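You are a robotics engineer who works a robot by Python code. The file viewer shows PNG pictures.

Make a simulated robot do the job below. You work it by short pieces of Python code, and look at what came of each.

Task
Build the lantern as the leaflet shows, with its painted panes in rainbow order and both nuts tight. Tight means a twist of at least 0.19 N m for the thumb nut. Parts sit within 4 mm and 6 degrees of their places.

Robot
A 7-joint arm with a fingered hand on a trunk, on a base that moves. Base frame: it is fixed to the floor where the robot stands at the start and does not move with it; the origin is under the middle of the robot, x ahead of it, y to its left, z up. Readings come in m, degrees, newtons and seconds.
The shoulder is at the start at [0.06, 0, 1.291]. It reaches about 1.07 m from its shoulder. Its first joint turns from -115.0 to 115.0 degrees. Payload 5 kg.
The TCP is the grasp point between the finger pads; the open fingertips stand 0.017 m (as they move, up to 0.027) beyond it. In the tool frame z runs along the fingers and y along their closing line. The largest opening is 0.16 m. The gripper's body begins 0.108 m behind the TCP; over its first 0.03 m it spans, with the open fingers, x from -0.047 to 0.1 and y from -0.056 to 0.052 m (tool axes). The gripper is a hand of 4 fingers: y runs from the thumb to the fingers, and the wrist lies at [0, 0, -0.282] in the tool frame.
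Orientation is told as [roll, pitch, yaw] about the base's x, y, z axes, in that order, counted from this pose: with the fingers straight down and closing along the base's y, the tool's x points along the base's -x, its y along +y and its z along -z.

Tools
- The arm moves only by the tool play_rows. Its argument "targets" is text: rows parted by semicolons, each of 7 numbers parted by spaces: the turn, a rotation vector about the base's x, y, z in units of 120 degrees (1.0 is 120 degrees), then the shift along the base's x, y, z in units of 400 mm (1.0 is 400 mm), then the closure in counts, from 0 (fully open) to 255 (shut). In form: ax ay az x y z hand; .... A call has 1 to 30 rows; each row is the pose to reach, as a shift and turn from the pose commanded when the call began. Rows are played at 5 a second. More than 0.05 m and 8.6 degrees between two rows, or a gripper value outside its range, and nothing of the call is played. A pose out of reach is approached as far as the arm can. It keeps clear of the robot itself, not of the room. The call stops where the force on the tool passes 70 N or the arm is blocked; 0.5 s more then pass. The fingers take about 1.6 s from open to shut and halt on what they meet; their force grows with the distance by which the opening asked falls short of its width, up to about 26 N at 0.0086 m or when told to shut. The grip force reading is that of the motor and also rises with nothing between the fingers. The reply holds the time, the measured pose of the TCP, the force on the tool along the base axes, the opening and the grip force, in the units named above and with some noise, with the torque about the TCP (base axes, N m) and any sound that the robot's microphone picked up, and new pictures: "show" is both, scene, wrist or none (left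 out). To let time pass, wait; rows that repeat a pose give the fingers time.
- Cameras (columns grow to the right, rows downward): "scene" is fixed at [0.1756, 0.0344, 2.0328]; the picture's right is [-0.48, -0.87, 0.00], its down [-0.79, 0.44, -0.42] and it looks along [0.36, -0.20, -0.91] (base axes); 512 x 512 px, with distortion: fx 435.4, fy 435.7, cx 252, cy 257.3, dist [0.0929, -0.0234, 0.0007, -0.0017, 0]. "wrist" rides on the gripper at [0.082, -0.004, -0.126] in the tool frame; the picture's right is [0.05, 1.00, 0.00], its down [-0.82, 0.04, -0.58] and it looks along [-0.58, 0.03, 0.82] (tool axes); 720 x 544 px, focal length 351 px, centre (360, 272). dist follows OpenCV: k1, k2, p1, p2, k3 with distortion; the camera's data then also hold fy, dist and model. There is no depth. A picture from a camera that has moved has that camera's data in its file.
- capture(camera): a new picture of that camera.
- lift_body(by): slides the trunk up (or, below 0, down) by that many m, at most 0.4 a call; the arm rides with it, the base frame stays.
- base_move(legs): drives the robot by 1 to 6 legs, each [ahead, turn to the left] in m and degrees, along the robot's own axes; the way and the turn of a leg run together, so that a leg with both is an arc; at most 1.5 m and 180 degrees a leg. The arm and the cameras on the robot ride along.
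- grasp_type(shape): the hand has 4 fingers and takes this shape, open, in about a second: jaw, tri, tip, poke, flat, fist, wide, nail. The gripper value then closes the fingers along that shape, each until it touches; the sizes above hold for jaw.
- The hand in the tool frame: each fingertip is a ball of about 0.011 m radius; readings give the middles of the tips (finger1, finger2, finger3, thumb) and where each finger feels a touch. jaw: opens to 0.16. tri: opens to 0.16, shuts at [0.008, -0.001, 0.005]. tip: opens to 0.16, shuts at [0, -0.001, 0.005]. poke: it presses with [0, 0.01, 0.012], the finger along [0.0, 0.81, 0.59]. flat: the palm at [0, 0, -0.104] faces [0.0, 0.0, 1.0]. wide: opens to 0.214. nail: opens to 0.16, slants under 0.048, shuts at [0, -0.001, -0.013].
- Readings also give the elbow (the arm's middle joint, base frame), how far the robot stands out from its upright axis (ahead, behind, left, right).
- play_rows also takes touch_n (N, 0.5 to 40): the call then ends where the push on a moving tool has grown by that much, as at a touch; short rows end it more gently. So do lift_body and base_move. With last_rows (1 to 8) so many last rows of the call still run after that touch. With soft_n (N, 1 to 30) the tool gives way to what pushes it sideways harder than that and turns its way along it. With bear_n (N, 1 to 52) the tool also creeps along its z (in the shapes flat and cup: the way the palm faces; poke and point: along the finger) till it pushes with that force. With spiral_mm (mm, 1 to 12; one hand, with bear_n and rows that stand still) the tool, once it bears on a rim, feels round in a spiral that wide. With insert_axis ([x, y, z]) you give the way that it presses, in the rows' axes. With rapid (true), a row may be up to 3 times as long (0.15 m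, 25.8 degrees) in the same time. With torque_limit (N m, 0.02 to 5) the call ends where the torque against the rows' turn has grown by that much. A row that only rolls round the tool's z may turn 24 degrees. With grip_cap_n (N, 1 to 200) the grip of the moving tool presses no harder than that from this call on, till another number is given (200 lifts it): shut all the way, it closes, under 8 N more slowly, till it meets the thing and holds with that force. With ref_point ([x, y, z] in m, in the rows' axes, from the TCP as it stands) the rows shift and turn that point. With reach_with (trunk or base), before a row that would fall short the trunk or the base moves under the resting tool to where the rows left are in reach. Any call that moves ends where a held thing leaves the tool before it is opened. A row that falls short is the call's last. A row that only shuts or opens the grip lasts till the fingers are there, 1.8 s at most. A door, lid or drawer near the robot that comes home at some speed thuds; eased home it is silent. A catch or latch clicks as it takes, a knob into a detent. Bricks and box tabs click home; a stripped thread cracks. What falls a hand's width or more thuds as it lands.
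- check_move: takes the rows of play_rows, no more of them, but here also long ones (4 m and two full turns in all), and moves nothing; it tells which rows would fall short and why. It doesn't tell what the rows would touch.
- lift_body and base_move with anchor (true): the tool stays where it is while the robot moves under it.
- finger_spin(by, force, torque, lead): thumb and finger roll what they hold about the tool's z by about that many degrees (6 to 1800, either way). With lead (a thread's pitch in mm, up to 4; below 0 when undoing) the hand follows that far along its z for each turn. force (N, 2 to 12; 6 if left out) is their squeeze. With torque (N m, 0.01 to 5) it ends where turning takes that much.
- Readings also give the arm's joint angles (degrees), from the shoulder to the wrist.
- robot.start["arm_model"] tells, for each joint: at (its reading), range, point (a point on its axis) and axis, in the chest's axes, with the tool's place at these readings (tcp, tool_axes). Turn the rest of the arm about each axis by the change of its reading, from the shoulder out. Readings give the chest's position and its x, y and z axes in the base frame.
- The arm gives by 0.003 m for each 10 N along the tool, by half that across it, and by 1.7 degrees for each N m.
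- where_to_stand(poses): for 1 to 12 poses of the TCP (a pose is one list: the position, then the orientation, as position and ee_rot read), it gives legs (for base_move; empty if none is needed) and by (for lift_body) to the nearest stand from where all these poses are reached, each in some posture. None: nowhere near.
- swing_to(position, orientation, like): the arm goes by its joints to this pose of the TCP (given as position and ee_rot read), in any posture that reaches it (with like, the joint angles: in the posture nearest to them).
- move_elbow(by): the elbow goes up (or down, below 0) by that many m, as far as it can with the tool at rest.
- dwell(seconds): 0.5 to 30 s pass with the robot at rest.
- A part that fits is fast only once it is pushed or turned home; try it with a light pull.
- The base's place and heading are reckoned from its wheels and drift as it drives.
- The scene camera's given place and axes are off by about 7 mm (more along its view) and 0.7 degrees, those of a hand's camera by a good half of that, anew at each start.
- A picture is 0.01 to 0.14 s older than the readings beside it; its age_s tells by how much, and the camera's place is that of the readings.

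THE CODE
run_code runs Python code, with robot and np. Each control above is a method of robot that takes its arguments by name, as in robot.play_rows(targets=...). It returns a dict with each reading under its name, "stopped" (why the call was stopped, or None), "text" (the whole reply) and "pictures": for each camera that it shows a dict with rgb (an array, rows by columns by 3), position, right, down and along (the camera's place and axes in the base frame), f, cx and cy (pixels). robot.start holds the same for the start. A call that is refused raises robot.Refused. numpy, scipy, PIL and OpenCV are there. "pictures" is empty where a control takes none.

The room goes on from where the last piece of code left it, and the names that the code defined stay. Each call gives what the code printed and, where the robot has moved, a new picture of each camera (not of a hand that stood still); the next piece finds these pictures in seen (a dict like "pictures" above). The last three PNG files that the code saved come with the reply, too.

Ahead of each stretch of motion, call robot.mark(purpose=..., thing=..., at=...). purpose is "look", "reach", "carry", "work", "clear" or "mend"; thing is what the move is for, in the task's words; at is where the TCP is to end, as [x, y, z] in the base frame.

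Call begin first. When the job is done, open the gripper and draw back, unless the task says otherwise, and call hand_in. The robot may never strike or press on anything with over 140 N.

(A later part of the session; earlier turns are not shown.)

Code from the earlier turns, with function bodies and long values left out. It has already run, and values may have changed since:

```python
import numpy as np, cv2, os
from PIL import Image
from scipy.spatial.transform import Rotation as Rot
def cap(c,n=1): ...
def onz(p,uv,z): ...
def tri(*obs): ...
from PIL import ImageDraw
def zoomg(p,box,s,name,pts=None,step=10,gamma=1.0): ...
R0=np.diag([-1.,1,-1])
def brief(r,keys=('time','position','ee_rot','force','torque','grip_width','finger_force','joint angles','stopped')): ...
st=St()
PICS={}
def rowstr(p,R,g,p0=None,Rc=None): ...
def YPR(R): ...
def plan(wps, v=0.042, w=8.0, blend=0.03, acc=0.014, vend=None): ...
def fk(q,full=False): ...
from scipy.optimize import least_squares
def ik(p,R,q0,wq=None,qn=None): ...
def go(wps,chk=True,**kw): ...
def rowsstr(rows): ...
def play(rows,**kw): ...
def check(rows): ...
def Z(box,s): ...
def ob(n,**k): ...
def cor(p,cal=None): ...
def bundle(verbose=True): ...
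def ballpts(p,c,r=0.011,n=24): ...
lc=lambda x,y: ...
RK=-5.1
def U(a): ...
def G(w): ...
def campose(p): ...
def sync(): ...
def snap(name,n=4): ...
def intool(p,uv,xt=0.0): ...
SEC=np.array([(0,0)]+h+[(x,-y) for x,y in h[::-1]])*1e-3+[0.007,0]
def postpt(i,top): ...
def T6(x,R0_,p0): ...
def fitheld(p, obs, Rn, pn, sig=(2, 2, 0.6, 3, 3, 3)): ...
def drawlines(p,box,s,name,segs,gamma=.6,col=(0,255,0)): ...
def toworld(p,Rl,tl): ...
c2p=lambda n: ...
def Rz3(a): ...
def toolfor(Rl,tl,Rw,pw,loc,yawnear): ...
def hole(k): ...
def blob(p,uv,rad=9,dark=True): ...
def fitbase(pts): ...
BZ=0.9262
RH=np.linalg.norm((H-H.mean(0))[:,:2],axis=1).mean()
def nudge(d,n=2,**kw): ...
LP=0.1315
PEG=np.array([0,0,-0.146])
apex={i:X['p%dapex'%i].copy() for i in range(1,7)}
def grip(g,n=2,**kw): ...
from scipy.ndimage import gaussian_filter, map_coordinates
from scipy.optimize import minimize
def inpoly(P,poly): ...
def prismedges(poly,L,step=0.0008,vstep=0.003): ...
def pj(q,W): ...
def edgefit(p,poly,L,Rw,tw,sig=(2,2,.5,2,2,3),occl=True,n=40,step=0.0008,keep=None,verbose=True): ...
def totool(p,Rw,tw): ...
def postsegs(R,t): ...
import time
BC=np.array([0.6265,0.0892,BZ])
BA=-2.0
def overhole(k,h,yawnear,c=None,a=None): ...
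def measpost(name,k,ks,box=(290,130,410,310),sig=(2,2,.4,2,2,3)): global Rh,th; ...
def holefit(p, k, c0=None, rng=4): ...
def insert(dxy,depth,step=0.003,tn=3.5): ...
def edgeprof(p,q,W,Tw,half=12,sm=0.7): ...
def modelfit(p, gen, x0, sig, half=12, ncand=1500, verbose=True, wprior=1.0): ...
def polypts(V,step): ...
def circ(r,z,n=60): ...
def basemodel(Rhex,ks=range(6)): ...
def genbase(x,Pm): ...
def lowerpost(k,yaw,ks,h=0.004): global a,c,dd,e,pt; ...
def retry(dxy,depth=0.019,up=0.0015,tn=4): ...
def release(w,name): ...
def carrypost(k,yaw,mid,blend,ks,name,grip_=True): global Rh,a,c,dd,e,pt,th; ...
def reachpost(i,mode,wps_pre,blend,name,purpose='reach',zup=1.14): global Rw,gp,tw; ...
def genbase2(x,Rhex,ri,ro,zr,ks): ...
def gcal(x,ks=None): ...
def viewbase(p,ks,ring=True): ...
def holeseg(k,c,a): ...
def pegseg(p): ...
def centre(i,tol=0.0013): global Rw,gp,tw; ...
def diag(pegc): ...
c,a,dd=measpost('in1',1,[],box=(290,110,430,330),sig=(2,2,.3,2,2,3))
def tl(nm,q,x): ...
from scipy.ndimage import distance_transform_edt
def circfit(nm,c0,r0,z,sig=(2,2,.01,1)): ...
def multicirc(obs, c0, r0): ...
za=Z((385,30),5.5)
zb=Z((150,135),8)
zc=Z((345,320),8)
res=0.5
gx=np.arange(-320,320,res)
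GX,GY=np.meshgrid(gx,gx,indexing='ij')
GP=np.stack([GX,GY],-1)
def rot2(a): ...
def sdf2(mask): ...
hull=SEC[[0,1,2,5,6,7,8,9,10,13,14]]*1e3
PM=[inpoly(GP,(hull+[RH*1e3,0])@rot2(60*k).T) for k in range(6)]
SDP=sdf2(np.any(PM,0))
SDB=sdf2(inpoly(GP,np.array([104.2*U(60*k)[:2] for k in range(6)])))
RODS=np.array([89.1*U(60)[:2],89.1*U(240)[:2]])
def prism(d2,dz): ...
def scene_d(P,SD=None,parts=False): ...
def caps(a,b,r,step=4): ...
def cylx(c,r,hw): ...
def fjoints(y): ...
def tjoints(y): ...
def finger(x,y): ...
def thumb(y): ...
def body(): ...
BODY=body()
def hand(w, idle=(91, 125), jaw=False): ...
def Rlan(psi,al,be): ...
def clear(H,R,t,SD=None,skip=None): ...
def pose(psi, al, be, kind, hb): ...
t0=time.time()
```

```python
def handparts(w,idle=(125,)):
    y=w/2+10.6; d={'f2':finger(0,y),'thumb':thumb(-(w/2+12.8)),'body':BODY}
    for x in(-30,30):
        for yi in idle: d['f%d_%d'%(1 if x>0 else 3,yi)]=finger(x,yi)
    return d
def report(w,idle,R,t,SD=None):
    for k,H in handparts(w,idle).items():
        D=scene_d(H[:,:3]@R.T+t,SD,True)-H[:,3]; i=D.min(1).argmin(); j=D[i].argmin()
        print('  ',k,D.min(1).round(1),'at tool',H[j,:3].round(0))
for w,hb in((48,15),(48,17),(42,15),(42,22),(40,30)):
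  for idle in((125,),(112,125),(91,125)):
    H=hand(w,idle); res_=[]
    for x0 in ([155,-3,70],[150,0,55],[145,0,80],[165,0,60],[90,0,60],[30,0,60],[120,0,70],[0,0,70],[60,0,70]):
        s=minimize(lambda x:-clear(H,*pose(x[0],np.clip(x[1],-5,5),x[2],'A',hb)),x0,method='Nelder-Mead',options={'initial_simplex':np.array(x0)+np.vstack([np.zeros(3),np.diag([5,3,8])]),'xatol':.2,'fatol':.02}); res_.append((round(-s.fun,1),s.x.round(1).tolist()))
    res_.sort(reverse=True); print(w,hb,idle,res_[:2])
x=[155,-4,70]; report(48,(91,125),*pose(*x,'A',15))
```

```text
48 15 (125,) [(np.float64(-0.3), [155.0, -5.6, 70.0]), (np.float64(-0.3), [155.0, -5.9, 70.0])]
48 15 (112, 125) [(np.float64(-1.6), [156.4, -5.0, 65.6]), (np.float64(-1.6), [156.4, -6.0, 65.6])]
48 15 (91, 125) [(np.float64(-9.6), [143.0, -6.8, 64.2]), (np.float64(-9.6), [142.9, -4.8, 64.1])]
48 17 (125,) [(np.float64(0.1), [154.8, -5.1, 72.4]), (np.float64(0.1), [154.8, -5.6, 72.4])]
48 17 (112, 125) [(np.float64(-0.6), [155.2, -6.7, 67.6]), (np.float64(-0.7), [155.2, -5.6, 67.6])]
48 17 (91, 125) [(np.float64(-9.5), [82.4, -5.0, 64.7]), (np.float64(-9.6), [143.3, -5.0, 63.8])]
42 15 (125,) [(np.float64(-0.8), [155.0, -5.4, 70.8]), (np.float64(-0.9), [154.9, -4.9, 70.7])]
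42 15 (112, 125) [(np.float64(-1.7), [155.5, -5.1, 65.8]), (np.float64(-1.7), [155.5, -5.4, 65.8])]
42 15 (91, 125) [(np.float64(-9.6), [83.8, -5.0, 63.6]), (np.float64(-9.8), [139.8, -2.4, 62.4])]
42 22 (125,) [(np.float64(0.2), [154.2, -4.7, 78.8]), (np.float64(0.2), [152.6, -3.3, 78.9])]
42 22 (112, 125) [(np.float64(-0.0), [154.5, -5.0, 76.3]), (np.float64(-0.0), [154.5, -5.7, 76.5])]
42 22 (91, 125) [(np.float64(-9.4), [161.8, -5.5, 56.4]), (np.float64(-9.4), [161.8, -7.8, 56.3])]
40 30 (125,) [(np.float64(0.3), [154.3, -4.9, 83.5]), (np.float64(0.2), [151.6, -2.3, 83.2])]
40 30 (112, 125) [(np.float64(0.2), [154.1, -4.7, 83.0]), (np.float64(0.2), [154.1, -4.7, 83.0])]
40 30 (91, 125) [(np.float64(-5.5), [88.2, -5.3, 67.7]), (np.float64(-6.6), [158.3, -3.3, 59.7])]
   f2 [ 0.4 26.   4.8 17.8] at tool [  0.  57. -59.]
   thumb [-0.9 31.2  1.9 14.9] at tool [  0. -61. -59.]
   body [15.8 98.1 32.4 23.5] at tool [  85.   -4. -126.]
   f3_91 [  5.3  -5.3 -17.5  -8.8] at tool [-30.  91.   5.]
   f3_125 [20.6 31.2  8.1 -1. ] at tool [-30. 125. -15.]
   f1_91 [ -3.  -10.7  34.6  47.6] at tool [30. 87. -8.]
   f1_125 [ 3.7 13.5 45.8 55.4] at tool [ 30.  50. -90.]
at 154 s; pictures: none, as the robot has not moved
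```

```python
def minh(H,psi,al,be,kind,m=2.5,SD=None):
    R,t=pose(psi,al,be,kind,0); P=H[:,:3]@R.T+t; r=H[:,3]+m
    ij=((P[:,:2]+320)/res).T; out=-1e9
    for d2,top in ((map_coordinates(SDP if SD is None else SD,ij,order=1,mode='nearest'),131.5),(np.min(np.linalg.norm(P[:,None,:2]-RODS,axis=2),1)-3,209),(map_coordinates(SDB,ij,order=1,mode='nearest'),0),(np.zeros(len(P)),-13)):
        k=d2<r
        if k.any(): out=max(out,(top+np.sqrt(r[k]**2-np.maximum(d2[k],0)**2)-P[k,2]).max())
    return out
def search(kind,w,idle,als,SD=None,jaw=False,psis=range(0,180,3),bes=range(-90,91,6),m=2.5,n=4):
    H=hand(w,idle,jaw); best=sorted((round(float(minh(H,psi,al,be,kind,m,SD)),1),psi,al,be) for psi in psis for be in bes for al in als); print(kind,w,idle,'jaw' if jaw else '',best[:n])
for idle in((125,),(91,125)):
    search('A',50,idle,(-5,0,5)); search('A',42,idle,(-12,-6,0,6,12)); search('A',12,idle,(-20,-10,0,10,20),bes=range(-84,85,12)); search('B',9,idle,(-20,-10,0,10,20),bes=range(-48,49,8)); search('C',9,idle,(-20,-10,0,10,20),bes=range(-48,49,8))
search('A',50,(),(-5,0,5),jaw=True); search('A',42,(),(-18,-12,-6,0,6,12,18),jaw=True); search('C',9,(),(-10,0,10),jaw=True,bes=range(-48,49,8))
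```

```text
A 50 (125,)  [(69.1, 3, -5, 0), (69.1, 117, -5, 0), (71.3, 3, 0, 0), (71.4, 117, 0, 0)]
A 42 (125,)  [(65.9, 60, -12, 0), (66.9, 63, -12, 0), (67.0, 57, -12, 0), (68.5, 3, -6, 0)]
A 12 (125,)  [(62.4, 60, -20, 0), (63.4, 57, -20, 0), (63.4, 63, -20, 0), (63.9, 54, -20, 12)]
B 9 (125,)  [(34.4, 60, 20, 0), (35.5, 57, 20, 0), (35.5, 63, 20, 0), (36.3, 54, 20, 0)]
C 9 (125,)  [(68.8, 57, -20, 24), (68.9, 63, -20, -24), (70.1, 54, -20, 24), (70.1, 126, -20, -24)]
A 50 (91, 125)  [(99.2, 60, 5, 0), (100.1, 63, 5, 12), (101.9, 60, -5, 0), (101.9, 60, 0, 0)]
A 42 (91, 125)  [(91.6, 60, 12, 0), (92.0, 57, 12, -6), (92.0, 63, 12, 6), (94.3, 63, 12, 12)]
A 12 (91, 125)  [(84.2, 63, 20, 12), (84.3, 57, 20, -12), (84.3, 60, 20, 0), (87.8, 54, 20, -12)]
B 9 (91, 125)  [(34.4, 60, 20, 0), (35.5, 57, 20, 0), (35.5, 63, 20, 0), (36.3, 54, 20, 0)]
C 9 (91, 125)  [(79.6, 90, 20, 0), (79.9, 30, 20, 0), (79.9, 150, 20, 0), (103.7, 90, 10, 0)]
A 50 () jaw [(116.4, 30, -5, 0), (116.4, 90, -5, 0), (116.6, 27, -5, 6), (116.8, 87, -5, 6)]
A 42 () jaw [(71.0, 51, -18, 18), (71.0, 129, -18, -18), (71.2, 171, -18, 18), (72.2, 69, -18, -18)]
C 9 () jaw [(21.0, 60, 0, 0), (21.0, 63, 0, 0), (29.5, 51, 10, 8), (29.5, 60, -10, 0)]
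at 154 s; pictures: none, as the robot has not moved
```

```python
SD1=sdf2(np.any([PM[k] for k in range(6) if k!=3],0)); SD1b=sdf2(np.any([PM[k] for k in range(6) if k!=2],0)); SD2=sdf2(np.any([PM[k] for k in range(6) if k not in(2,3)],0))
def search2(kind,w,idle,hb,SD,als=(-5,0,5),jaw=False,bes=range(-90,91,6),n=5):
    H=hand(w,idle,jaw); best=sorted(((round(float(clear(H,*pose(psi,al,be,kind,hb),SD)),1),psi,al,be) for psi in range(0,360,4) for be in bes for al in als),reverse=True); print(kind,w,idle,hb,'jaw' if jaw else '',best[:n])
for idle in((125,),(91,125)):
    search2('A',52,idle,17,SD1); search2('A',45,idle,32,SD1)
search2('A',52,(),17,SD1,jaw=True)
search2('A',52,(91,125),17,SD2,als=(0,),bes=(0,)); search2('A',45,(91,125),32,SD2,als=(0,),bes=(0,))
```

```text
A 52 (125,) 17  [(1.5, 148, -5, 66), (1.2, 152, -5, 66), (1.0, 148, -5, 60), (0.6, 144, 0, 60), (0.4, 152, -5, 72)]
A 45 (125,) 32  [(4.4, 148, -5, 78), (3.8, 148, -5, 72), (3.6, 144, 0, 78), (3.0, 148, -5, 66), (2.9, 136, 5, 78)]
A 52 (91, 125) 17  [(-3.3, 272, -5, 0), (-3.3, 268, -5, 0), (-4.4, 276, -5, 0), (-4.4, 264, -5, 0), (-5.1, 112, 5, 6)]
A 45 (91, 125) 32  [(1.1, 108, 5, 12), (0.7, 108, 0, 12), (0.7, 72, 0, -12), (0.5, 112, 5, 12), (0.3, 104, 5, 12)]
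A 52 () 17 jaw [(-3.3, 272, -5, 0), (-3.3, 268, -5, 0), (-3.9, 108, 5, 6), (-4.3, 276, -5, -6), (-4.3, 264, -5, 6)]
A 52 (91, 125) 17  [(-4.3, 68, 0, 0), (-5.2, 72, 0, 0), (-5.5, 12, 0, 0), (-5.7, 108, 0, 0), (-6.3, 48, 0, 0)]
A 45 (91, 125) 32  [(-4.3, 68, 0, 0), (-5.1, 72, 0, 0), (-5.5, 12, 0, 0), (-5.7, 108, 0, 0), (-6.3, 48, 0, 0)]
at 154 s; pictures: none, as the robot has not moved
```

```python
def opt(kind,w,idle,hb,SD,amax,jaw=False,n=3,bes=range(-36,37,12)):
    H=hand(w,idle,jaw); f=lambda x:-clear(H,*pose(x[0],np.clip(x[1],-amax,amax),x[2],kind,hb),SD)
    g=sorted((f([psi,al,be]),psi,al,be) for psi in range(0,360,4) for be in bes for al in(-amax,0,amax)); out=[]
    for _,*x0 in g[:14]:
        s=minimize(f,x0,method='Nelder-Mead',options={'initial_simplex':np.array(x0,float)+np.vstack([np.zeros(3),np.diag([3,-2*np.sign(x0[1]+.1),5])]),'xatol':.2,'fatol':.02}); x=s.x.copy(); x[1]=np.clip(x[1],-amax,amax)
        if all(abs(x[0]-o[1][0])>8 for o in out): out.append((round(float(-s.fun),1),x.round(0).tolist()))
    print(kind,w,idle,hb,sorted(out,reverse=True)[:n])
SD3=sdf2(np.any([PM[k] for k in range(6) if k not in(0,3)],0))
for nm,SD in(('-3',SD1),('-2',SD1b),('-0,3',SD3)):
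    print(nm)
    opt('C',9,(91,125),17,SD,3); opt('A',51,(91,125),18,SD,6); opt('A',42,(91,125),34,SD,6); opt('A',42,(91,125),42,SD,8); opt('A',13,(91,125),50,SD,4)
```

```text
-3
C 9 (91, 125) 17 [(3.3, [270.0, 1.0, 1.0])]
A 51 (91, 125) 18 [(-0.4, [111.0, 3.0, 5.0]), (-1.2, [270.0, -6.0, 0.0]), (-2.9, [71.0, -1.0, -3.0])]
A 42 (91, 125) 34 [(5.1, [109.0, 6.0, 10.0]), (2.6, [70.0, -2.0, -10.0]), (-0.2, [270.0, -6.0, 0.0])]
A 42 (91, 125) 42 [(5.4, [110.0, 8.0, 9.0]), (2.8, [70.0, -2.0, -10.0]), (1.8, [270.0, -8.0, 0.0])]
A 13 (91, 125) 50 [(5.5, [109.0, 4.0, 11.0]), (5.0, [270.0, -4.0, 0.0]), (3.6, [70.0, -2.0, -10.0])]
-2
C 9 (91, 125) 17 [(3.0, [208.0, 2.0, -0.0]), (-3.7, [12.0, 1.0, -3.0])]
A 51 (91, 125) 18 [(-0.5, [50.0, 3.0, 5.0]), (-1.1, [9.0, 3.0, -4.0]), (-1.2, [210.0, -6.0, 0.0])]
A 42 (91, 125) 34 [(5.4, [11.0, 6.0, -10.0]), (5.2, [49.0, 6.0, 10.0]), (-0.1, [210.0, -6.0, 0.0])]
A 42 (91, 125) 42 [(5.7, [10.0, 8.0, -9.0]), (5.4, [50.0, 8.0, 9.0]), (1.8, [209.0, -8.0, -1.0])]
A 13 (91, 125) 50 [(5.8, [11.0, 4.0, -11.0]), (5.5, [49.0, 4.0, 11.0]), (4.9, [210.0, -4.0, 0.0])]
-0,3
C 9 (91, 125) 17 [(3.9, [267.0, 0.0, 1.0]), (3.9, [87.0, 0.0, 1.0])]
A 51 (91, 125) 18 [(5.0, [270.0, 0.0, 0.0]), (5.0, [90.0, -1.0, 0.0])]
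A 42 (91, 125) 34 [(9.6, [270.0, 6.0, 0.0]), (9.6, [90.0, 6.0, 0.0])]
A 42 (91, 125) 42 [(13.8, [274.0, 8.0, 2.0]), (13.8, [94.0, 8.0, 2.0])]
A 13 (91, 125) 50 [(14.4, [272.0, 4.0, 1.0]), (14.4, [92.0, 4.0, 2.0])]
at 154 s; pictures: none, as the robot has not moved
```

```python
def report2(w,R,t,SD,idle=(91,125)):
    for k,H in handparts(w,idle).items():
        D=scene_d(H[:,:3]@R.T+t,SD,True)-H[:,3]; i=D.min(1).argmin(); j=D[i].argmin()
        print('  %-7s post/rod/plate/counter'%k,D.min(1).round(1),'at tool',H[j,:3].round(0))
print('A cup'); report2(51,*pose(50,3,5,'A',18),SD1b); print('A cup 2'); report2(51,*pose(49,2,9,'A',18),SD1b)
print('C cup'); report2(9,*pose(208,1,0,'C',17),SD1b)
print('candle'); report2(42,*pose(49,6,10,'A',34),SD1b); report2(42,*pose(49,2,10,'A',34),SD1b); report2(42,*pose(11,2,-10,'A',34),SD1b)
```

```text
A cup
  f2      post/rod/plate/counter [23.4 63.7  4.3 17.3] at tool [ 0. 36.  6.]
  thumb   post/rod/plate/counter [ 0.3 73.5  8.4 21.4] at tool [ 16. -74. -42.]
  body    post/rod/plate/counter [ -0.9   2.4 122.6 135.6] at tool [ -39.  -46. -116.]
  f3_91   post/rod/plate/counter [17.6 36.9 -0.4 12.6] at tool [-30.  91.   5.]
  f3_125  post/rod/plate/counter [17.6 36.9 29.8 31.2] at tool [ -30.   38. -114.]
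  f1_91   post/rod/plate/counter [-0.1 71.7  5.5 17.8] at tool [ 42.  60. -55.]
  f1_125  post/rod/plate/counter [ 0.7 71.7 41.  36.4] at tool [ 30.  50. -90.]
A cup 2
  f2      post/rod/plate/counter [24.8 53.3  4.9 17.9] at tool [ 0. 36.  6.]
  thumb   post/rod/plate/counter [ 2.4 68.9  7.7 20.7] at tool [ 16. -70. -39.]
  body    post/rod/plate/counter [ -5.2   6.9 120.1 133.1] at tool [ -39.   14. -116.]
  f3_91   post/rod/plate/counter [ 9.6 27.  -0.9 12.1] at tool [-30.  91.   5.]
  f3_125  post/rod/plate/counter [ 9.6 27.  29.  31.1] at tool [ -30.   38. -118.]
  f1_91   post/rod/plate/counter [ 3.3 77.3  9.1 21.5] at tool [ 42.  61. -51.]
  f1_125  post/rod/plate/counter [ 8.2 77.3 43.5 40.5] at tool [ 30.  53. -88.]
C cup
  f2      post/rod/plate/counter [21.1 60.5  5.1 18.1] at tool [ 0. 15.  6.]
  thumb   post/rod/plate/counter [35.9 57.5  5.7 18.7] at tool [  0. -17.   4.]
  body    post/rod/plate/counter [  2.9   3.3 125.6 138.6] at tool [  73.   -4. -129.]
  f3_91   post/rod/plate/counter [ 6.4 30.1  4.4 17.4] at tool [-30.  91.   5.]
  f3_125  post/rod/plate/counter [ 7.4 30.3 27.7 37.2] at tool [-30.  59. -82.]
  f1_91   post/rod/plate/counter [ 3.8 62.1  4.4 17.4] at tool [ 20.  91. -24.]
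  f1_125  post/rod/plate/counter [ 2.3 62.1 26.9 37.2] at tool [ 18.  90. -67.]
candle
  f2      post/rod/plate/counter [24.3 55.6 18.9 31.9] at tool [ 0. 32.  6.]
  thumb   post/rod/plate/counter [ 4.6 62.5 25.9 38.9] at tool [ 16. -73. -42.]
  body    post/rod/plate/counter [  6.    5.3 133.  146. ] at tool [   0.    0. -190.]
  f3_91   post/rod/plate/counter [15.4 31.6  8.4 21.4] at tool [-30.  91.   5.]
  f3_125  post/rod/plate/counter [15.4 31.6 34.7 37.9] at tool [ -30.   38. -106.]
  f1_91   post/rod/plate/counter [ 5.7 82.6 19.2 31.8] at tool [ 42.  61. -51.]
  f1_125  post/rod/plate/counter [10.2 82.6 49.8 48.3] at tool [ 30.  46. -93.]
  f2      post/rod/plate/counter [24.9 51.2 21.1 34.1] at tool [ 0. 32.  6.]
  thumb   post/rod/plate/counter [ 3.3 67.4 23.5 36.5] at tool [ 16. -68. -39.]
  body    post/rod/plate/counter [  6.4   6.3 135.2 148.2] at tool [   0.    0. -190.]
  f3_91   post/rod/plate/counter [ 9.8 25.2 14.6 27.6] at tool [ -30.   38. -106.]
  f3_125  post/rod/plate/counter [ 9.8 25.2 41.3 46.6] at tool [ -30.   38. -106.]
  f1_91   post/rod/plate/counter [ 4.3 78.9 25.4 38. ] at tool [ 42.  61. -51.]
  f1_125  post/rod/plate/counter [ 9.8 78.9 56.1 57. ] at tool [ 30.  53. -88.]
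  f2      post/rod/plate/counter [25.1 47.  21.1 34.1] at tool [ 0. 32.  6.]
  thumb   post/rod/plate/counter [ 3.4 26.9 23.5 36.5] at tool [-16. -73. -42.]
  body    post/rod/plate/counter [  6.4  13.3 130.7 143.3] at tool [  39.   14. -116.]
  f3_91   post/rod/plate/counter [ 4.6 19.6 25.4 38. ] at tool [-42.  61. -51.]
  f3_125  post/rod/plate/counter [10.1 25.2 56.2 57. ] at tool [-30.  53. -88.]
  f1_91   post/rod/plate/counter [ 9.5 76.9 14.6 27.6] at tool [  30.   38. -106.]
  f1_125  post/rod/plate/counter [ 9.5 83.3 41.4 46.6] at tool [  30.   38. -106.]
at 154 s; pictures: none, as the robot has not moved
```

```python
def tolan(p,R): Rl=Rz3(-BA); return Rl@R,Rl@(np.array(p)-BC)*1e3
def pathclear(rows,SD=None,idle=(91,125),wfix=None,show=True):
    out=[]
    prev=(st.p,st.R,st.g)
    for row in rows:
        for f in(.5,1):
            p=prev[0]+(row[0]-prev[0])*f; R=Rot.from_rotvec(Rot.from_matrix(row[1]@prev[1].T).as_rotvec()*f).as_matrix()@prev[1]
            w=wfix if wfix is not None else 160*(1-row[2]/255); H=hand(w,idle); Rl,t=tolan(p,R)
            if np.hypot(*t[:2])<230: D=scene_d(H[:,:3]@Rl.T+t,SD,True)-H[:,3]; out.append(D.min(1))
            else: out.append([99]*4)
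        prev=row
    out=np.array(out)[1::2] if False else np.array(out).reshape(-1,2,4).min(1)
    if show: print('clear post',out[:,0].round(0).astype(int).tolist(),'\n      rod ',out[:,1].round(0).astype(int).tolist(),'plate/counter',out[:,2:].min(0).round(0))
    return out
def overlayhand(p,tcp,Rt,H,box,s,name):
    zoomg(p,box,s,name,gamma=.7,step=0); im=Image.open(name); d=ImageDraw.Draw(im); q=cor(p)
    W=H[:,:3]@Rt.T*1e-3+tcp; mask=Image.new('L',im.size); dm=ImageDraw.Draw(mask)
    for c_,r_ in zip(W,H[:,3]*1e-3):
        if (c_-q['position'])@q['along']<r_+0.01: continue
        uv=ballpts(q,c_,r_,16); dm.polygon([((u-box[0]+.5)*s,(v-box[1]+.5)*s) for u,v in uv],fill=255)
    m=np.array(mask); e=cv2.morphologyEx(m,cv2.MORPH_GRADIENT,np.ones((2,2),np.uint8))>0; a=np.array(im); a[e]=(0,255,0); Image.fromarray(a).save(name)
P=PICS['pre6']; H=np.vstack([finger(0,29.8),thumb(-31.7),finger(30,125),finger(-30,125)])
overlayhand(P,P['tcp'],P['Rt'],H,(0,170,720,544),2.2,'a.png')
Sx=cap('scene',6); overlayhand(Sx,st.p,st.R,hand(5,(92,)),(30,215,190,335),8,'b.png')
p=st.p.copy(); g0=hole(0)+0.0010*U(BA); g0[2]=BZ+LP-0.0105
wps=[(p+[0,0,0.02],None,G(0.036)),(p-0.008*st.R[:,0]+[0,0,0.045],(295,0,0),G(0.036)),([g0[0],g0[1],1.095],268,G(0.036)),(g0,268,G(0.036))]
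gs=st.g; st.g=G(0.036); rows,_=plan(wps,blend=[0.005,0.02,0.02],acc=0.009); pathclear(rows); st.g=gs
```

```text
clear post [10, 10, 17, 27, 29, 26, 22, 11, 10, 10] 
      rod  [9, 10, 13, 24, 39, 50, 56, 44, 31, 26] plate/counter [104. 117.]
at 154 s; pictures: a.png, b.png
```

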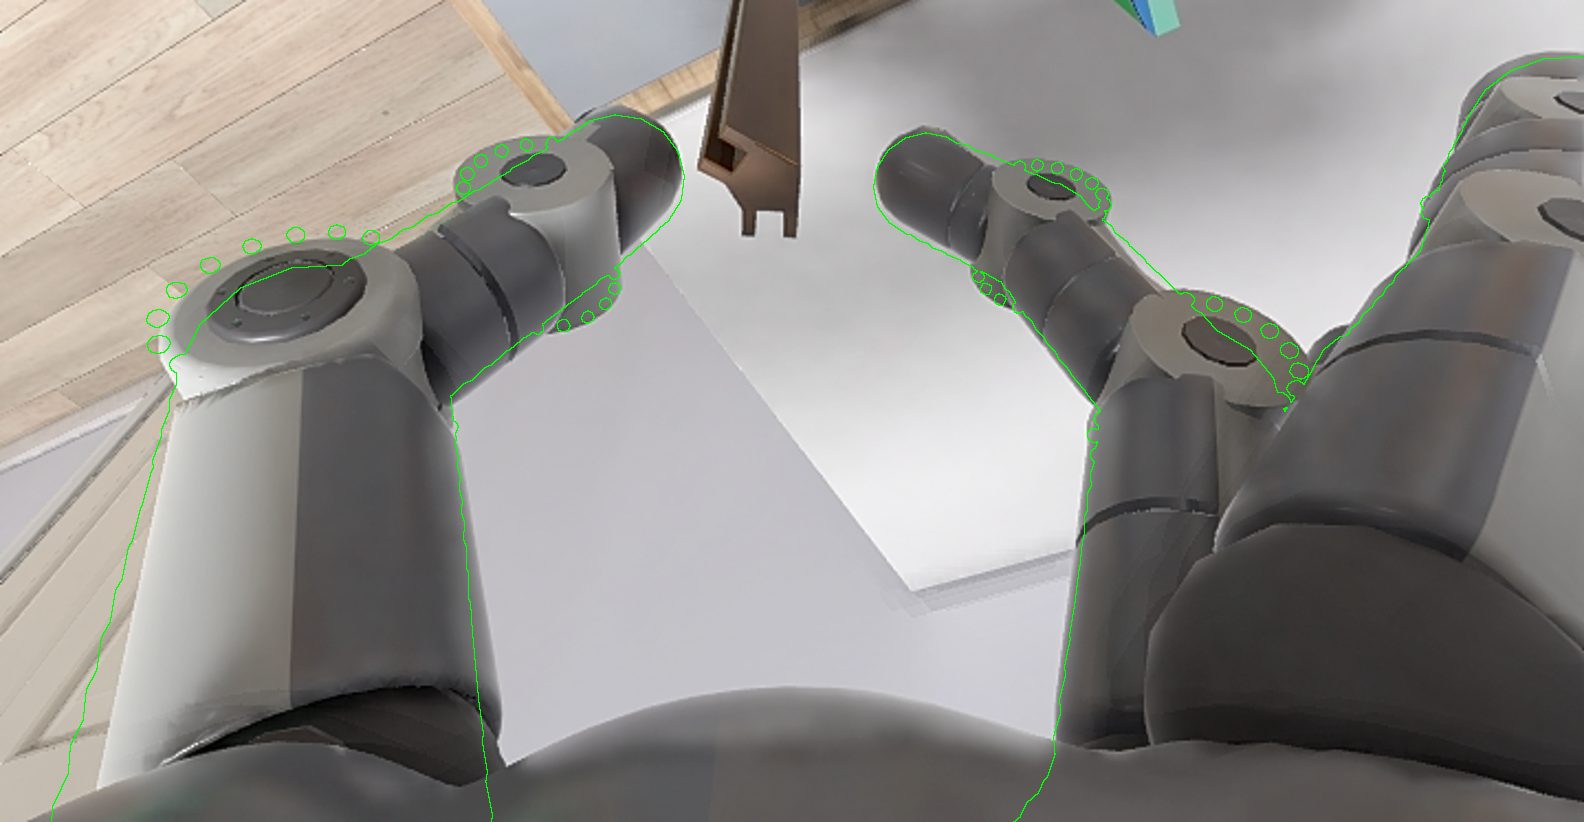

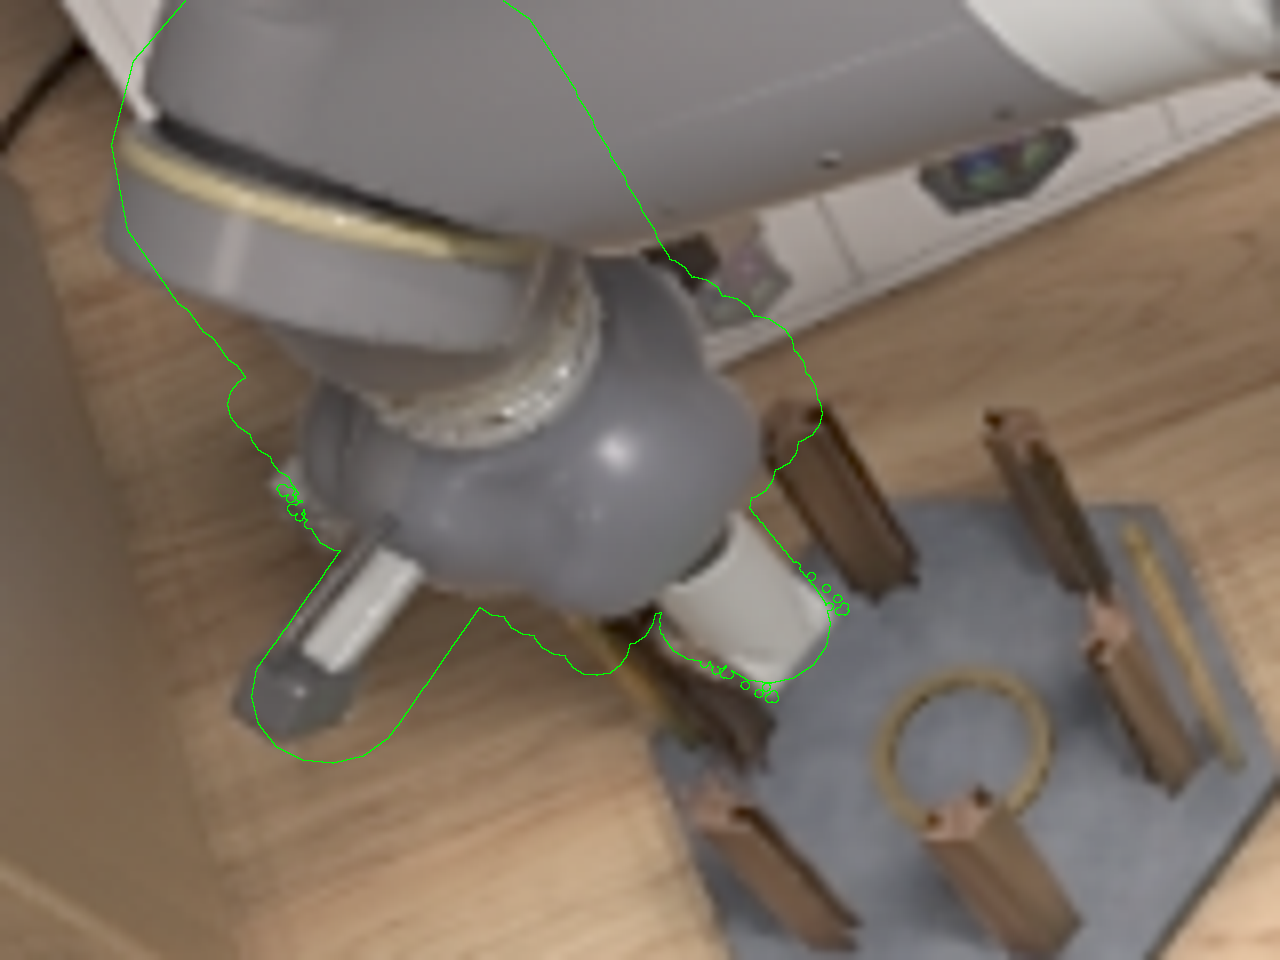

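```python
r=release(0.036,'post in the hole by the far rod'); assert r['grip_width']>0.028
P=snap('rel1',3)
p=st.p.copy(); gp=g0.copy()
robot.mark(purpose='reach',thing='back post, to make room for the cup and candle',at=list(gp))
wps=[(p+[0,0,0.02],None,G(0.036)),(p-0.008*st.R[:,0]+[0,0,0.045],(295,0,0),G(0.036)),([g0[0],g0[1],1.095],268,G(0.036)),(g0,268,G(0.036))]
r=go(wps,blend=[0.005,0.02,0.02],acc=0.009); sync(); brief(r)
E=snap('pre0',4); Rw,tw=edgefit(E,SEC,LP,Rz3(BA),hole(0)+[0,0,LP],sig=(2,2,.3,.7,.7,2)); gp=tw+0.0012*U(BA); gp[2]=st.p[2]; print('tool err',(st.R.T@(st.p-gp)*1e3).round(1),st.p)
drawlines(E,(280,130,440,320),5,'a.png',postsegs(Rw,tw))
```

```text
released 155.6 0.0359 [-0.2, 0.1, 0.0]
{'time': 158.0, 'position': [0.6953, 0.0867, 1.0468], 'ee_rot': [0.0, 0.1, -92.0], 'force': [0.6, 0.0, 0.2], 'torque': [0.05, 0.0, 0.02], 'grip_width': 0.036, 'finger_force': 0.0, 'joint angles': [-2.5, 52.7, 49.0, 89.6, -63.5, 69.0, 34.1], 'stopped': None}
edgefit [-0.89 -1.25  0.15  0.48  0.05  1.84] [-789, -789, -789, -789, -789, -789] 411
tool err [ 1.5 -2.2  0. ] [0.6957 0.0871 1.0479]
at 158 s; pictures: scene, wrist, a.png
```

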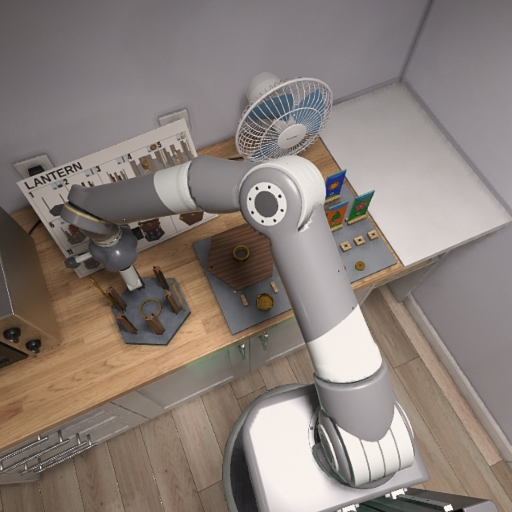

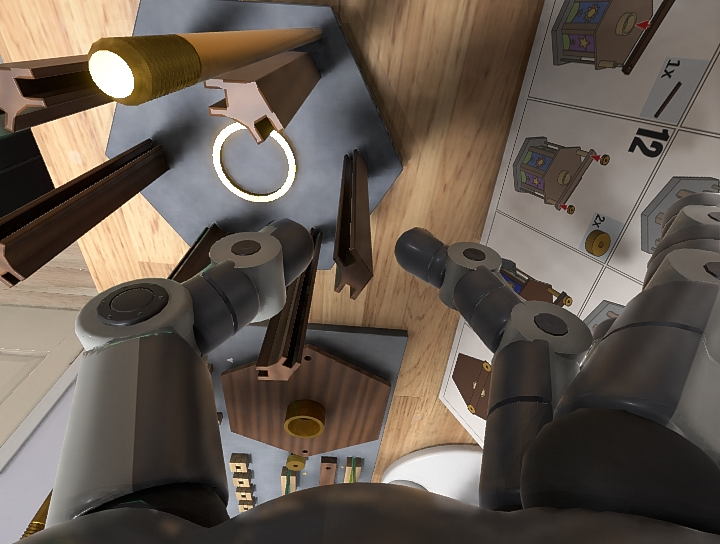

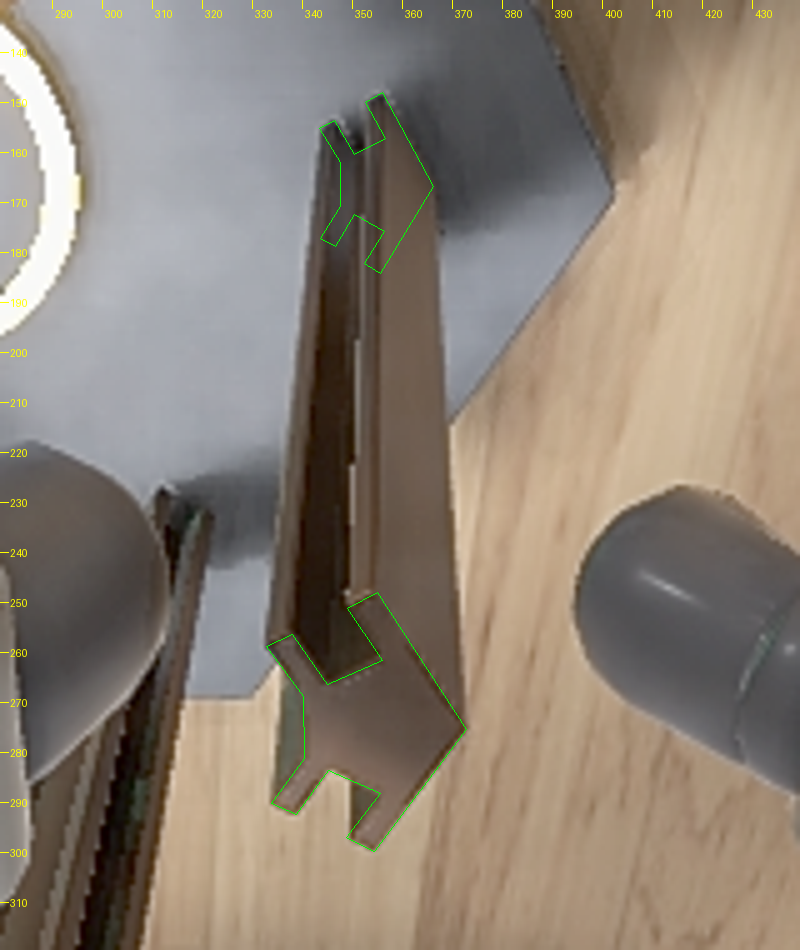

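```python
play([(gp,st.R,st.g)]*2); sync()
E=snap('c',3); Rw,tw=edgefit(E,SEC,LP,Rw,tw,sig=(2,2,.2,.5,.5,1.5)); gp=tw+0.0012*U(BA); gp[2]=st.p[2]; err=st.R.T@(st.p-gp); print('tool err',(err*1e3).round(1))
assert abs(err[0])<0.0016
r=grip(G(0.006),2,grip_cap_n=13)
t=r.get('touch'); assert t and t[1] and t[3] and abs(t[1][0])<0.003 and r['finger_force']>6
E=snap('g',3); Rw,tw=edgefit(E,SEC,LP,Rw,tw,sig=(2,2,.2,1,1,1.5)); Rh,th=totool(E,Rw,tw); print(th)
robot.mark(purpose='carry',thing='back post, parked in its stand',at=[0.531,-0.419,1.055])
p=st.p.copy()
r=play([(p+[0,0,0.004*i],st.R,st.g) for i in range(1,7)],touch_n=3); sync(); brief(r); print((st.p-p)*1e3,r['fingertips'])
```

```text
edgefit [ 1.24 -0.83  0.01 -0.3  -0.11  0.37] [-804, -804, -804, -804, -804, -804] 409
tool err [-0.2  0.9 -0. ]
t 160.2 w 0.0115 F 12.6 touch [None, [0.0011, 0.0064, 0.0051], None, [-0.0001, -0.0084, 0.0039]] tips [[0.0309, 0.1053, 0.0001], [-0.0003, 0.014, 0.0043], [-0.0301, 0.1034, 0.0007], [0.0001, -0.0175, 0.0024]] force [-0.6, -0.5, -0.1] None
edgefit [ 1.37 -0.37  0.    0.27  0.64  1.23] [-744, -744, -744, -744, -744, -744] 392
[-0.0002 -0.0005 -0.0096]
{'time': 161.9, 'position': [0.7012, 0.085, 1.0738], 'ee_rot': [0.1, 0.2, -92.0], 'force': [-0.3, 0.4, -0.8], 'torque': [0.02, 0.0, 0.0], 'grip_width': 0.0104, 'finger_force': 12.6, 'joint angles': [-1.6, 51.3, 50.6, 88.5, -63.2, 72.0, 31.8], 'stopped': None}
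[ 0.9638 -0.685  24.9911] [[0.0302, 0.0984, 0.0021], [-0.0003, 0.0146, 0.0059], [-0.03, 0.0954, 0.0047], [0.0002, -0.0172, 0.0037]]
at 162 s; pictures: scene, wrist
```

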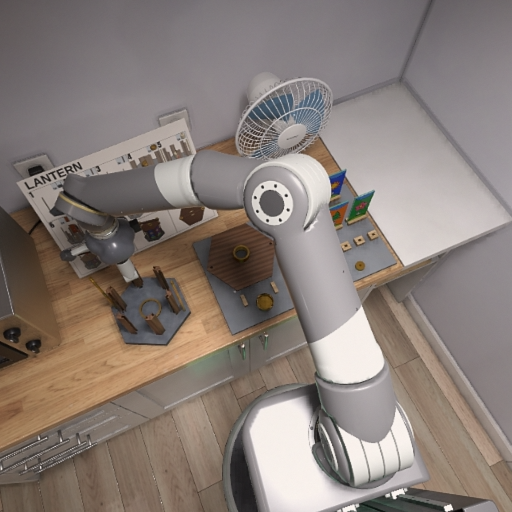

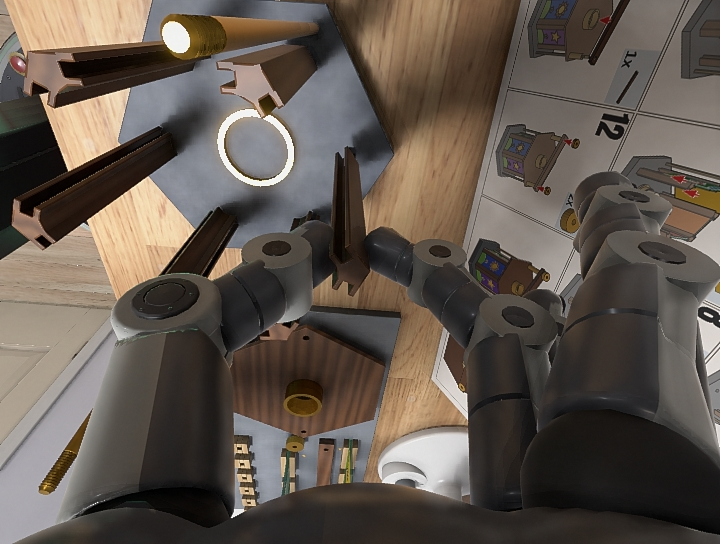

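```python
SZ=0.930
def standc(i): s=apex[i]-0.007*U(RK); s[2]=SZ; return s
def standmodel(ids):
    L=[]
    for i in ids:
        for (a_,b_,stp) in((.0033,.00455,.0008),(.0113,.0123,.0015)):
            L.append(polypts(np.array([standc(i)+s*a_*U(RK)+t*b_*U(RK+90) for s,t in[(1,1),(-1,1),(-1,-1),(1,-1)]]),stp))
    return np.vstack([l[0] for l in L]),np.vstack([l[1] for l in L])
def viewstand(p,ids):
    Pm=standmodel(ids); x=modelfit(p,lambda x:(Pm[0]+x*1e-3,Pm[1]),np.zeros(3),(2,2,1.5),half=8,ncand=400); return x*1e-3
print(viewstand(PICS['pre3_'],[1,2]), viewstand(PICS['pre5_'],[3,4]))
Rf,tf=edgefit(snap('g',3),SEC,LP,*toworld(PICS['g'],Rh,th),sig=(2,2,.3,2,2,3)); Rh,th=totool(PICS['g'],Rf,tf)
pt,e=toolfor(Rh,th,Rz3(RK),standc(3)+[0,0,0.02],PEG,265); p=st.p.copy()
r=go([(p+[0.003,0,0.05],None,None),([0.695,-0.05,1.14],None,None),([0.535,-0.27,1.14],e,None),([pt[0],pt[1],1.135],e,None),(pt,e,None)],blend=[0.02,0.06,0.07,0.03],acc=0.010); sync(); brief(r); print((st.p-pt)*1e3)
def measstand(name,ids):
    global Rh,th,sc_,dd
    P=snap(name,4); sc_=standc(3)+viewstand(P,ids)
    Rf,tf=edgefit(P,SEC,LP,*toworld(P,Rh,th),sig=(2,2,.2,2,2,3)); Rh,th=totool(P,Rf,tf); dd=Rf@PEG+tf-sc_
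    print('peg-hole',(dd*1e3).round(1),'rot',Rot.from_matrix(Rf@Rz3(RK).T).as_rotvec(degrees=True).round(1))
    off=sc_-standc(3); drawlines(P,(290,20,430,310),4,'a.png',postsegs(Rf,tf)+[np.array([standc(i)+off+s*.0033*U(RK)+t*.00455*U(RK+90) for s,t in[(1,1),(-1,1),(-1,-1),(1,-1),(1,1)]]) for i in(1,2,3)])
measstand('overS',[1,2])
```

```text
fit [ 0.67 -0.31  1.33] [-439, -439, -439] 200
fit [ 1.26 -0.85  0.22] [-406, -406, -406] 200
[ 0.0007 -0.0003  0.0013] [ 0.0013 -0.0008  0.0002]
edgefit [0.2  0.26 0.04 0.06 1.27 0.66] [-787, -787, -787, -787, -787, -787] 394
{'time': 166.1, 'position': [0.5326, -0.4164, 1.0875], 'ee_rot': [1.8, -0.3, -99.3], 'force': [0.0, -0.4, 0.1], 'torque': [0.02, 0.02, 0.03], 'grip_width': 0.0101, 'finger_force': 12.4, 'joint angles': [66.5, 35.1, 55.0, 114.9, -53.6, 56.2, -8.9], 'stopped': None}
[0.887  1.167  0.1724]
fit [ 0.91  0.32 -0.59] [-473, -473, -473] 200
edgefit [-0.15 -0.09 -0.07  0.19  0.08  1.22] [-761, -761, -761, -761, -760, -760] 394
peg-hole [-0.6  1.3 20.7] rot [0.2 0.2 1. ]
at 166 s; pictures: scene, wrist, a.png
```

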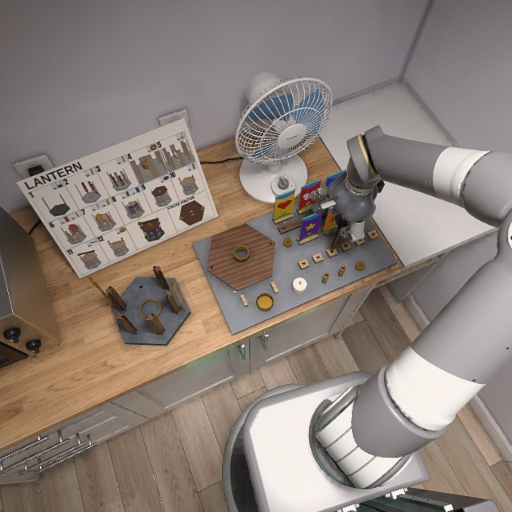

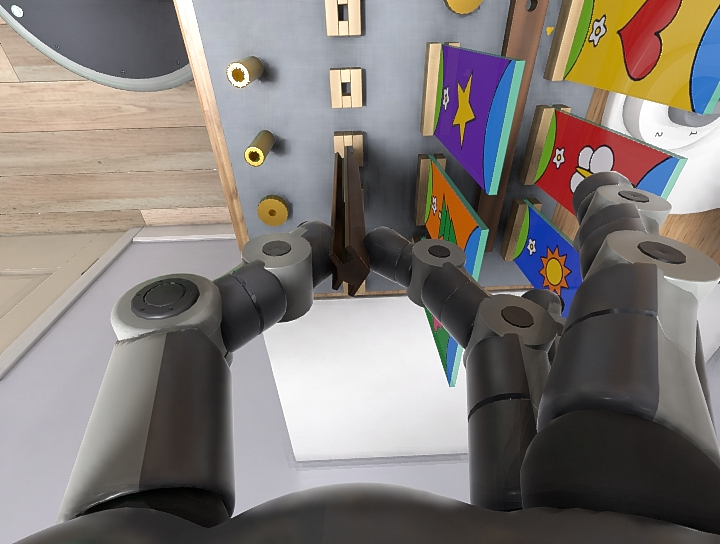

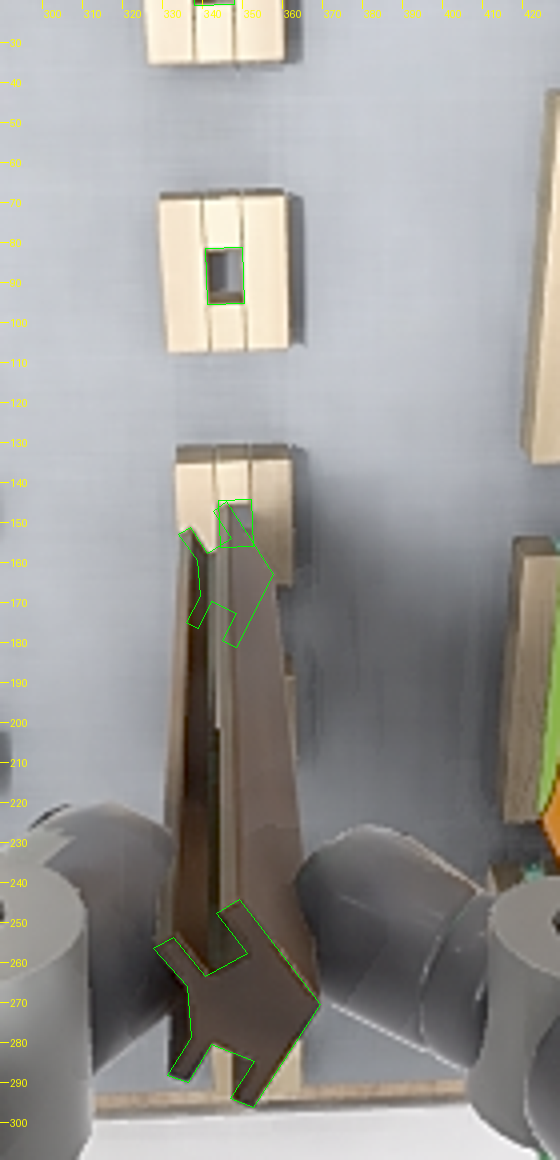

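```python
adj=np.array([0,-0.0006,0])
pt,e=toolfor(Rh,th,Rz3(RK-0.4),sc_+adj+[0,0,0.003],PEG,262)
r=go([(pt,e,None)],acc=0.008,chk=False); sync(); print((st.p-pt)*1e3,r['force'],r['touch'])
measstand('nearS',[1,2])
```

```text
[-1.3469 -1.4693 -1.0205] [0.8, 0.3, 0.0] [None, [0.0022, 0.0062, 0.0049], None, [0.0007, -0.0083, 0.004]]
fit [ 0.81 -1.07  0.48] [-413, -413, -413] 200
edgefit [ 0.   -0.02 -0.02  0.01 -0.    0.01] [-762, -761, -761, -761, -761, -761] 392
peg-hole [-1.4 -0.6  0.9] rot [0.1 0.1 0.1]
at 167 s; pictures: scene, wrist, a.png
```

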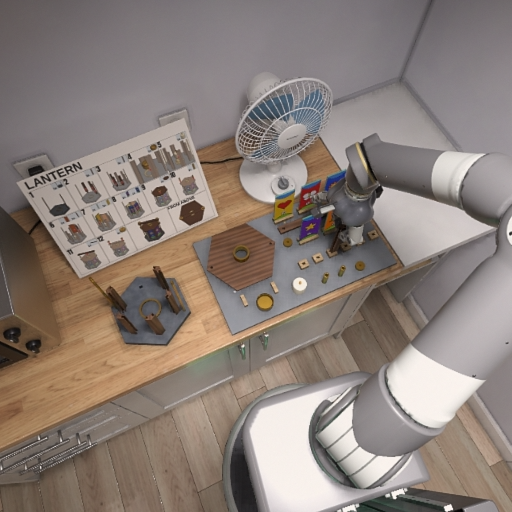

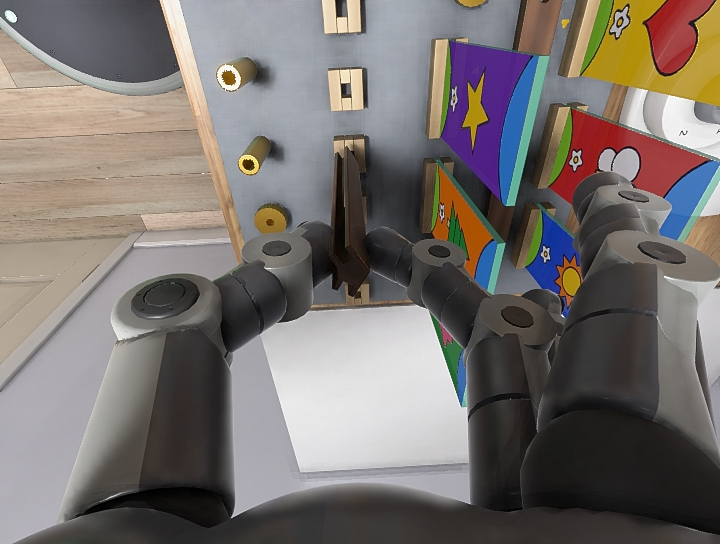

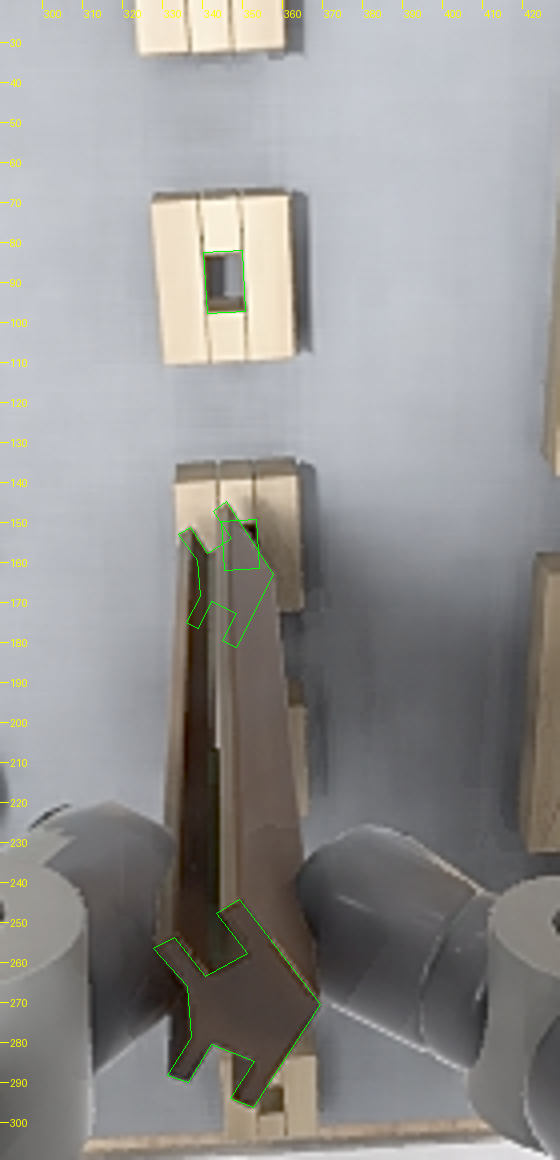

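```python
r=retry(np.array([0.0011,0.0001]),depth=0.018,up=0.0005,tn=4)
measstand('inS',[1,2])
```

```text
moved [ 1.7  0.5 -1.5] [-0.3, 0.4, 0.9] 12.8 stopped in row 4: the force on the tool changed by as much as was asked; the commanded pose now lies on the row's line, as far along as the tool got
fit [ 0.88 -0.45  0.55] [-427, -427, -427] 200
edgefit [-0.55 -0.31  0.05  0.05 -0.61 -1.13] [-744, -744, -744, -744, -744, -744] 392
peg-hole [ 1.3 -0.9 -0.6] rot [ 0.1 -0.6 -0.9]
at 168 s; pictures: scene, wrist, a.png
```

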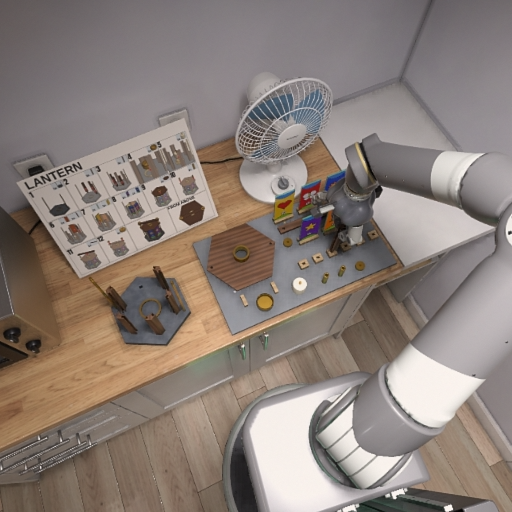

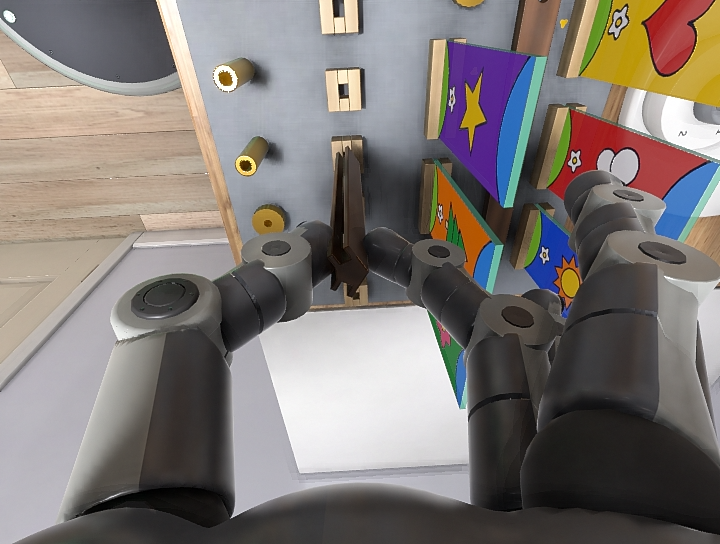

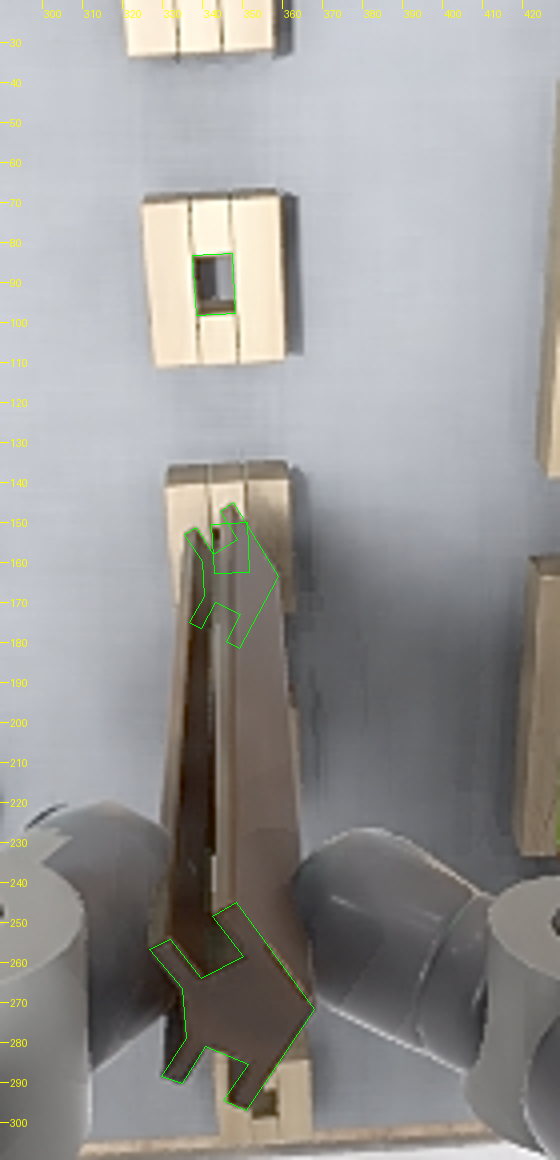

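```python
robot.mark(purpose='mend',thing='back post, parked in its stand',at=list(st.p-[0,0,.012]))
r=retry(np.array([-0.0014,0.0004]),depth=0.017,up=0.0015,tn=4.5)
measstand('inS',[1,2])
```

```text
moved [ -2.2   1.  -13.7] [0.2, -0.1, -0.1] 12.8 stopped in row 8: the force on the tool changed by as much as was asked; the commanded pose now lies on the row's line, as far along as the tool got
fit [ 0.49 -0.04  0.  ] [-432, -432, -432] 200
edgefit [ 0.35  1.6   0.1  -0.75  0.08  6.7 ] [-796, -796, -796, -796, -768, -768] 391
peg-hole [ -0.3  -0.6 -13.6] rot [-0.7 -0.4  5.5]
at 171 s; pictures: scene, wrist, a.png
```

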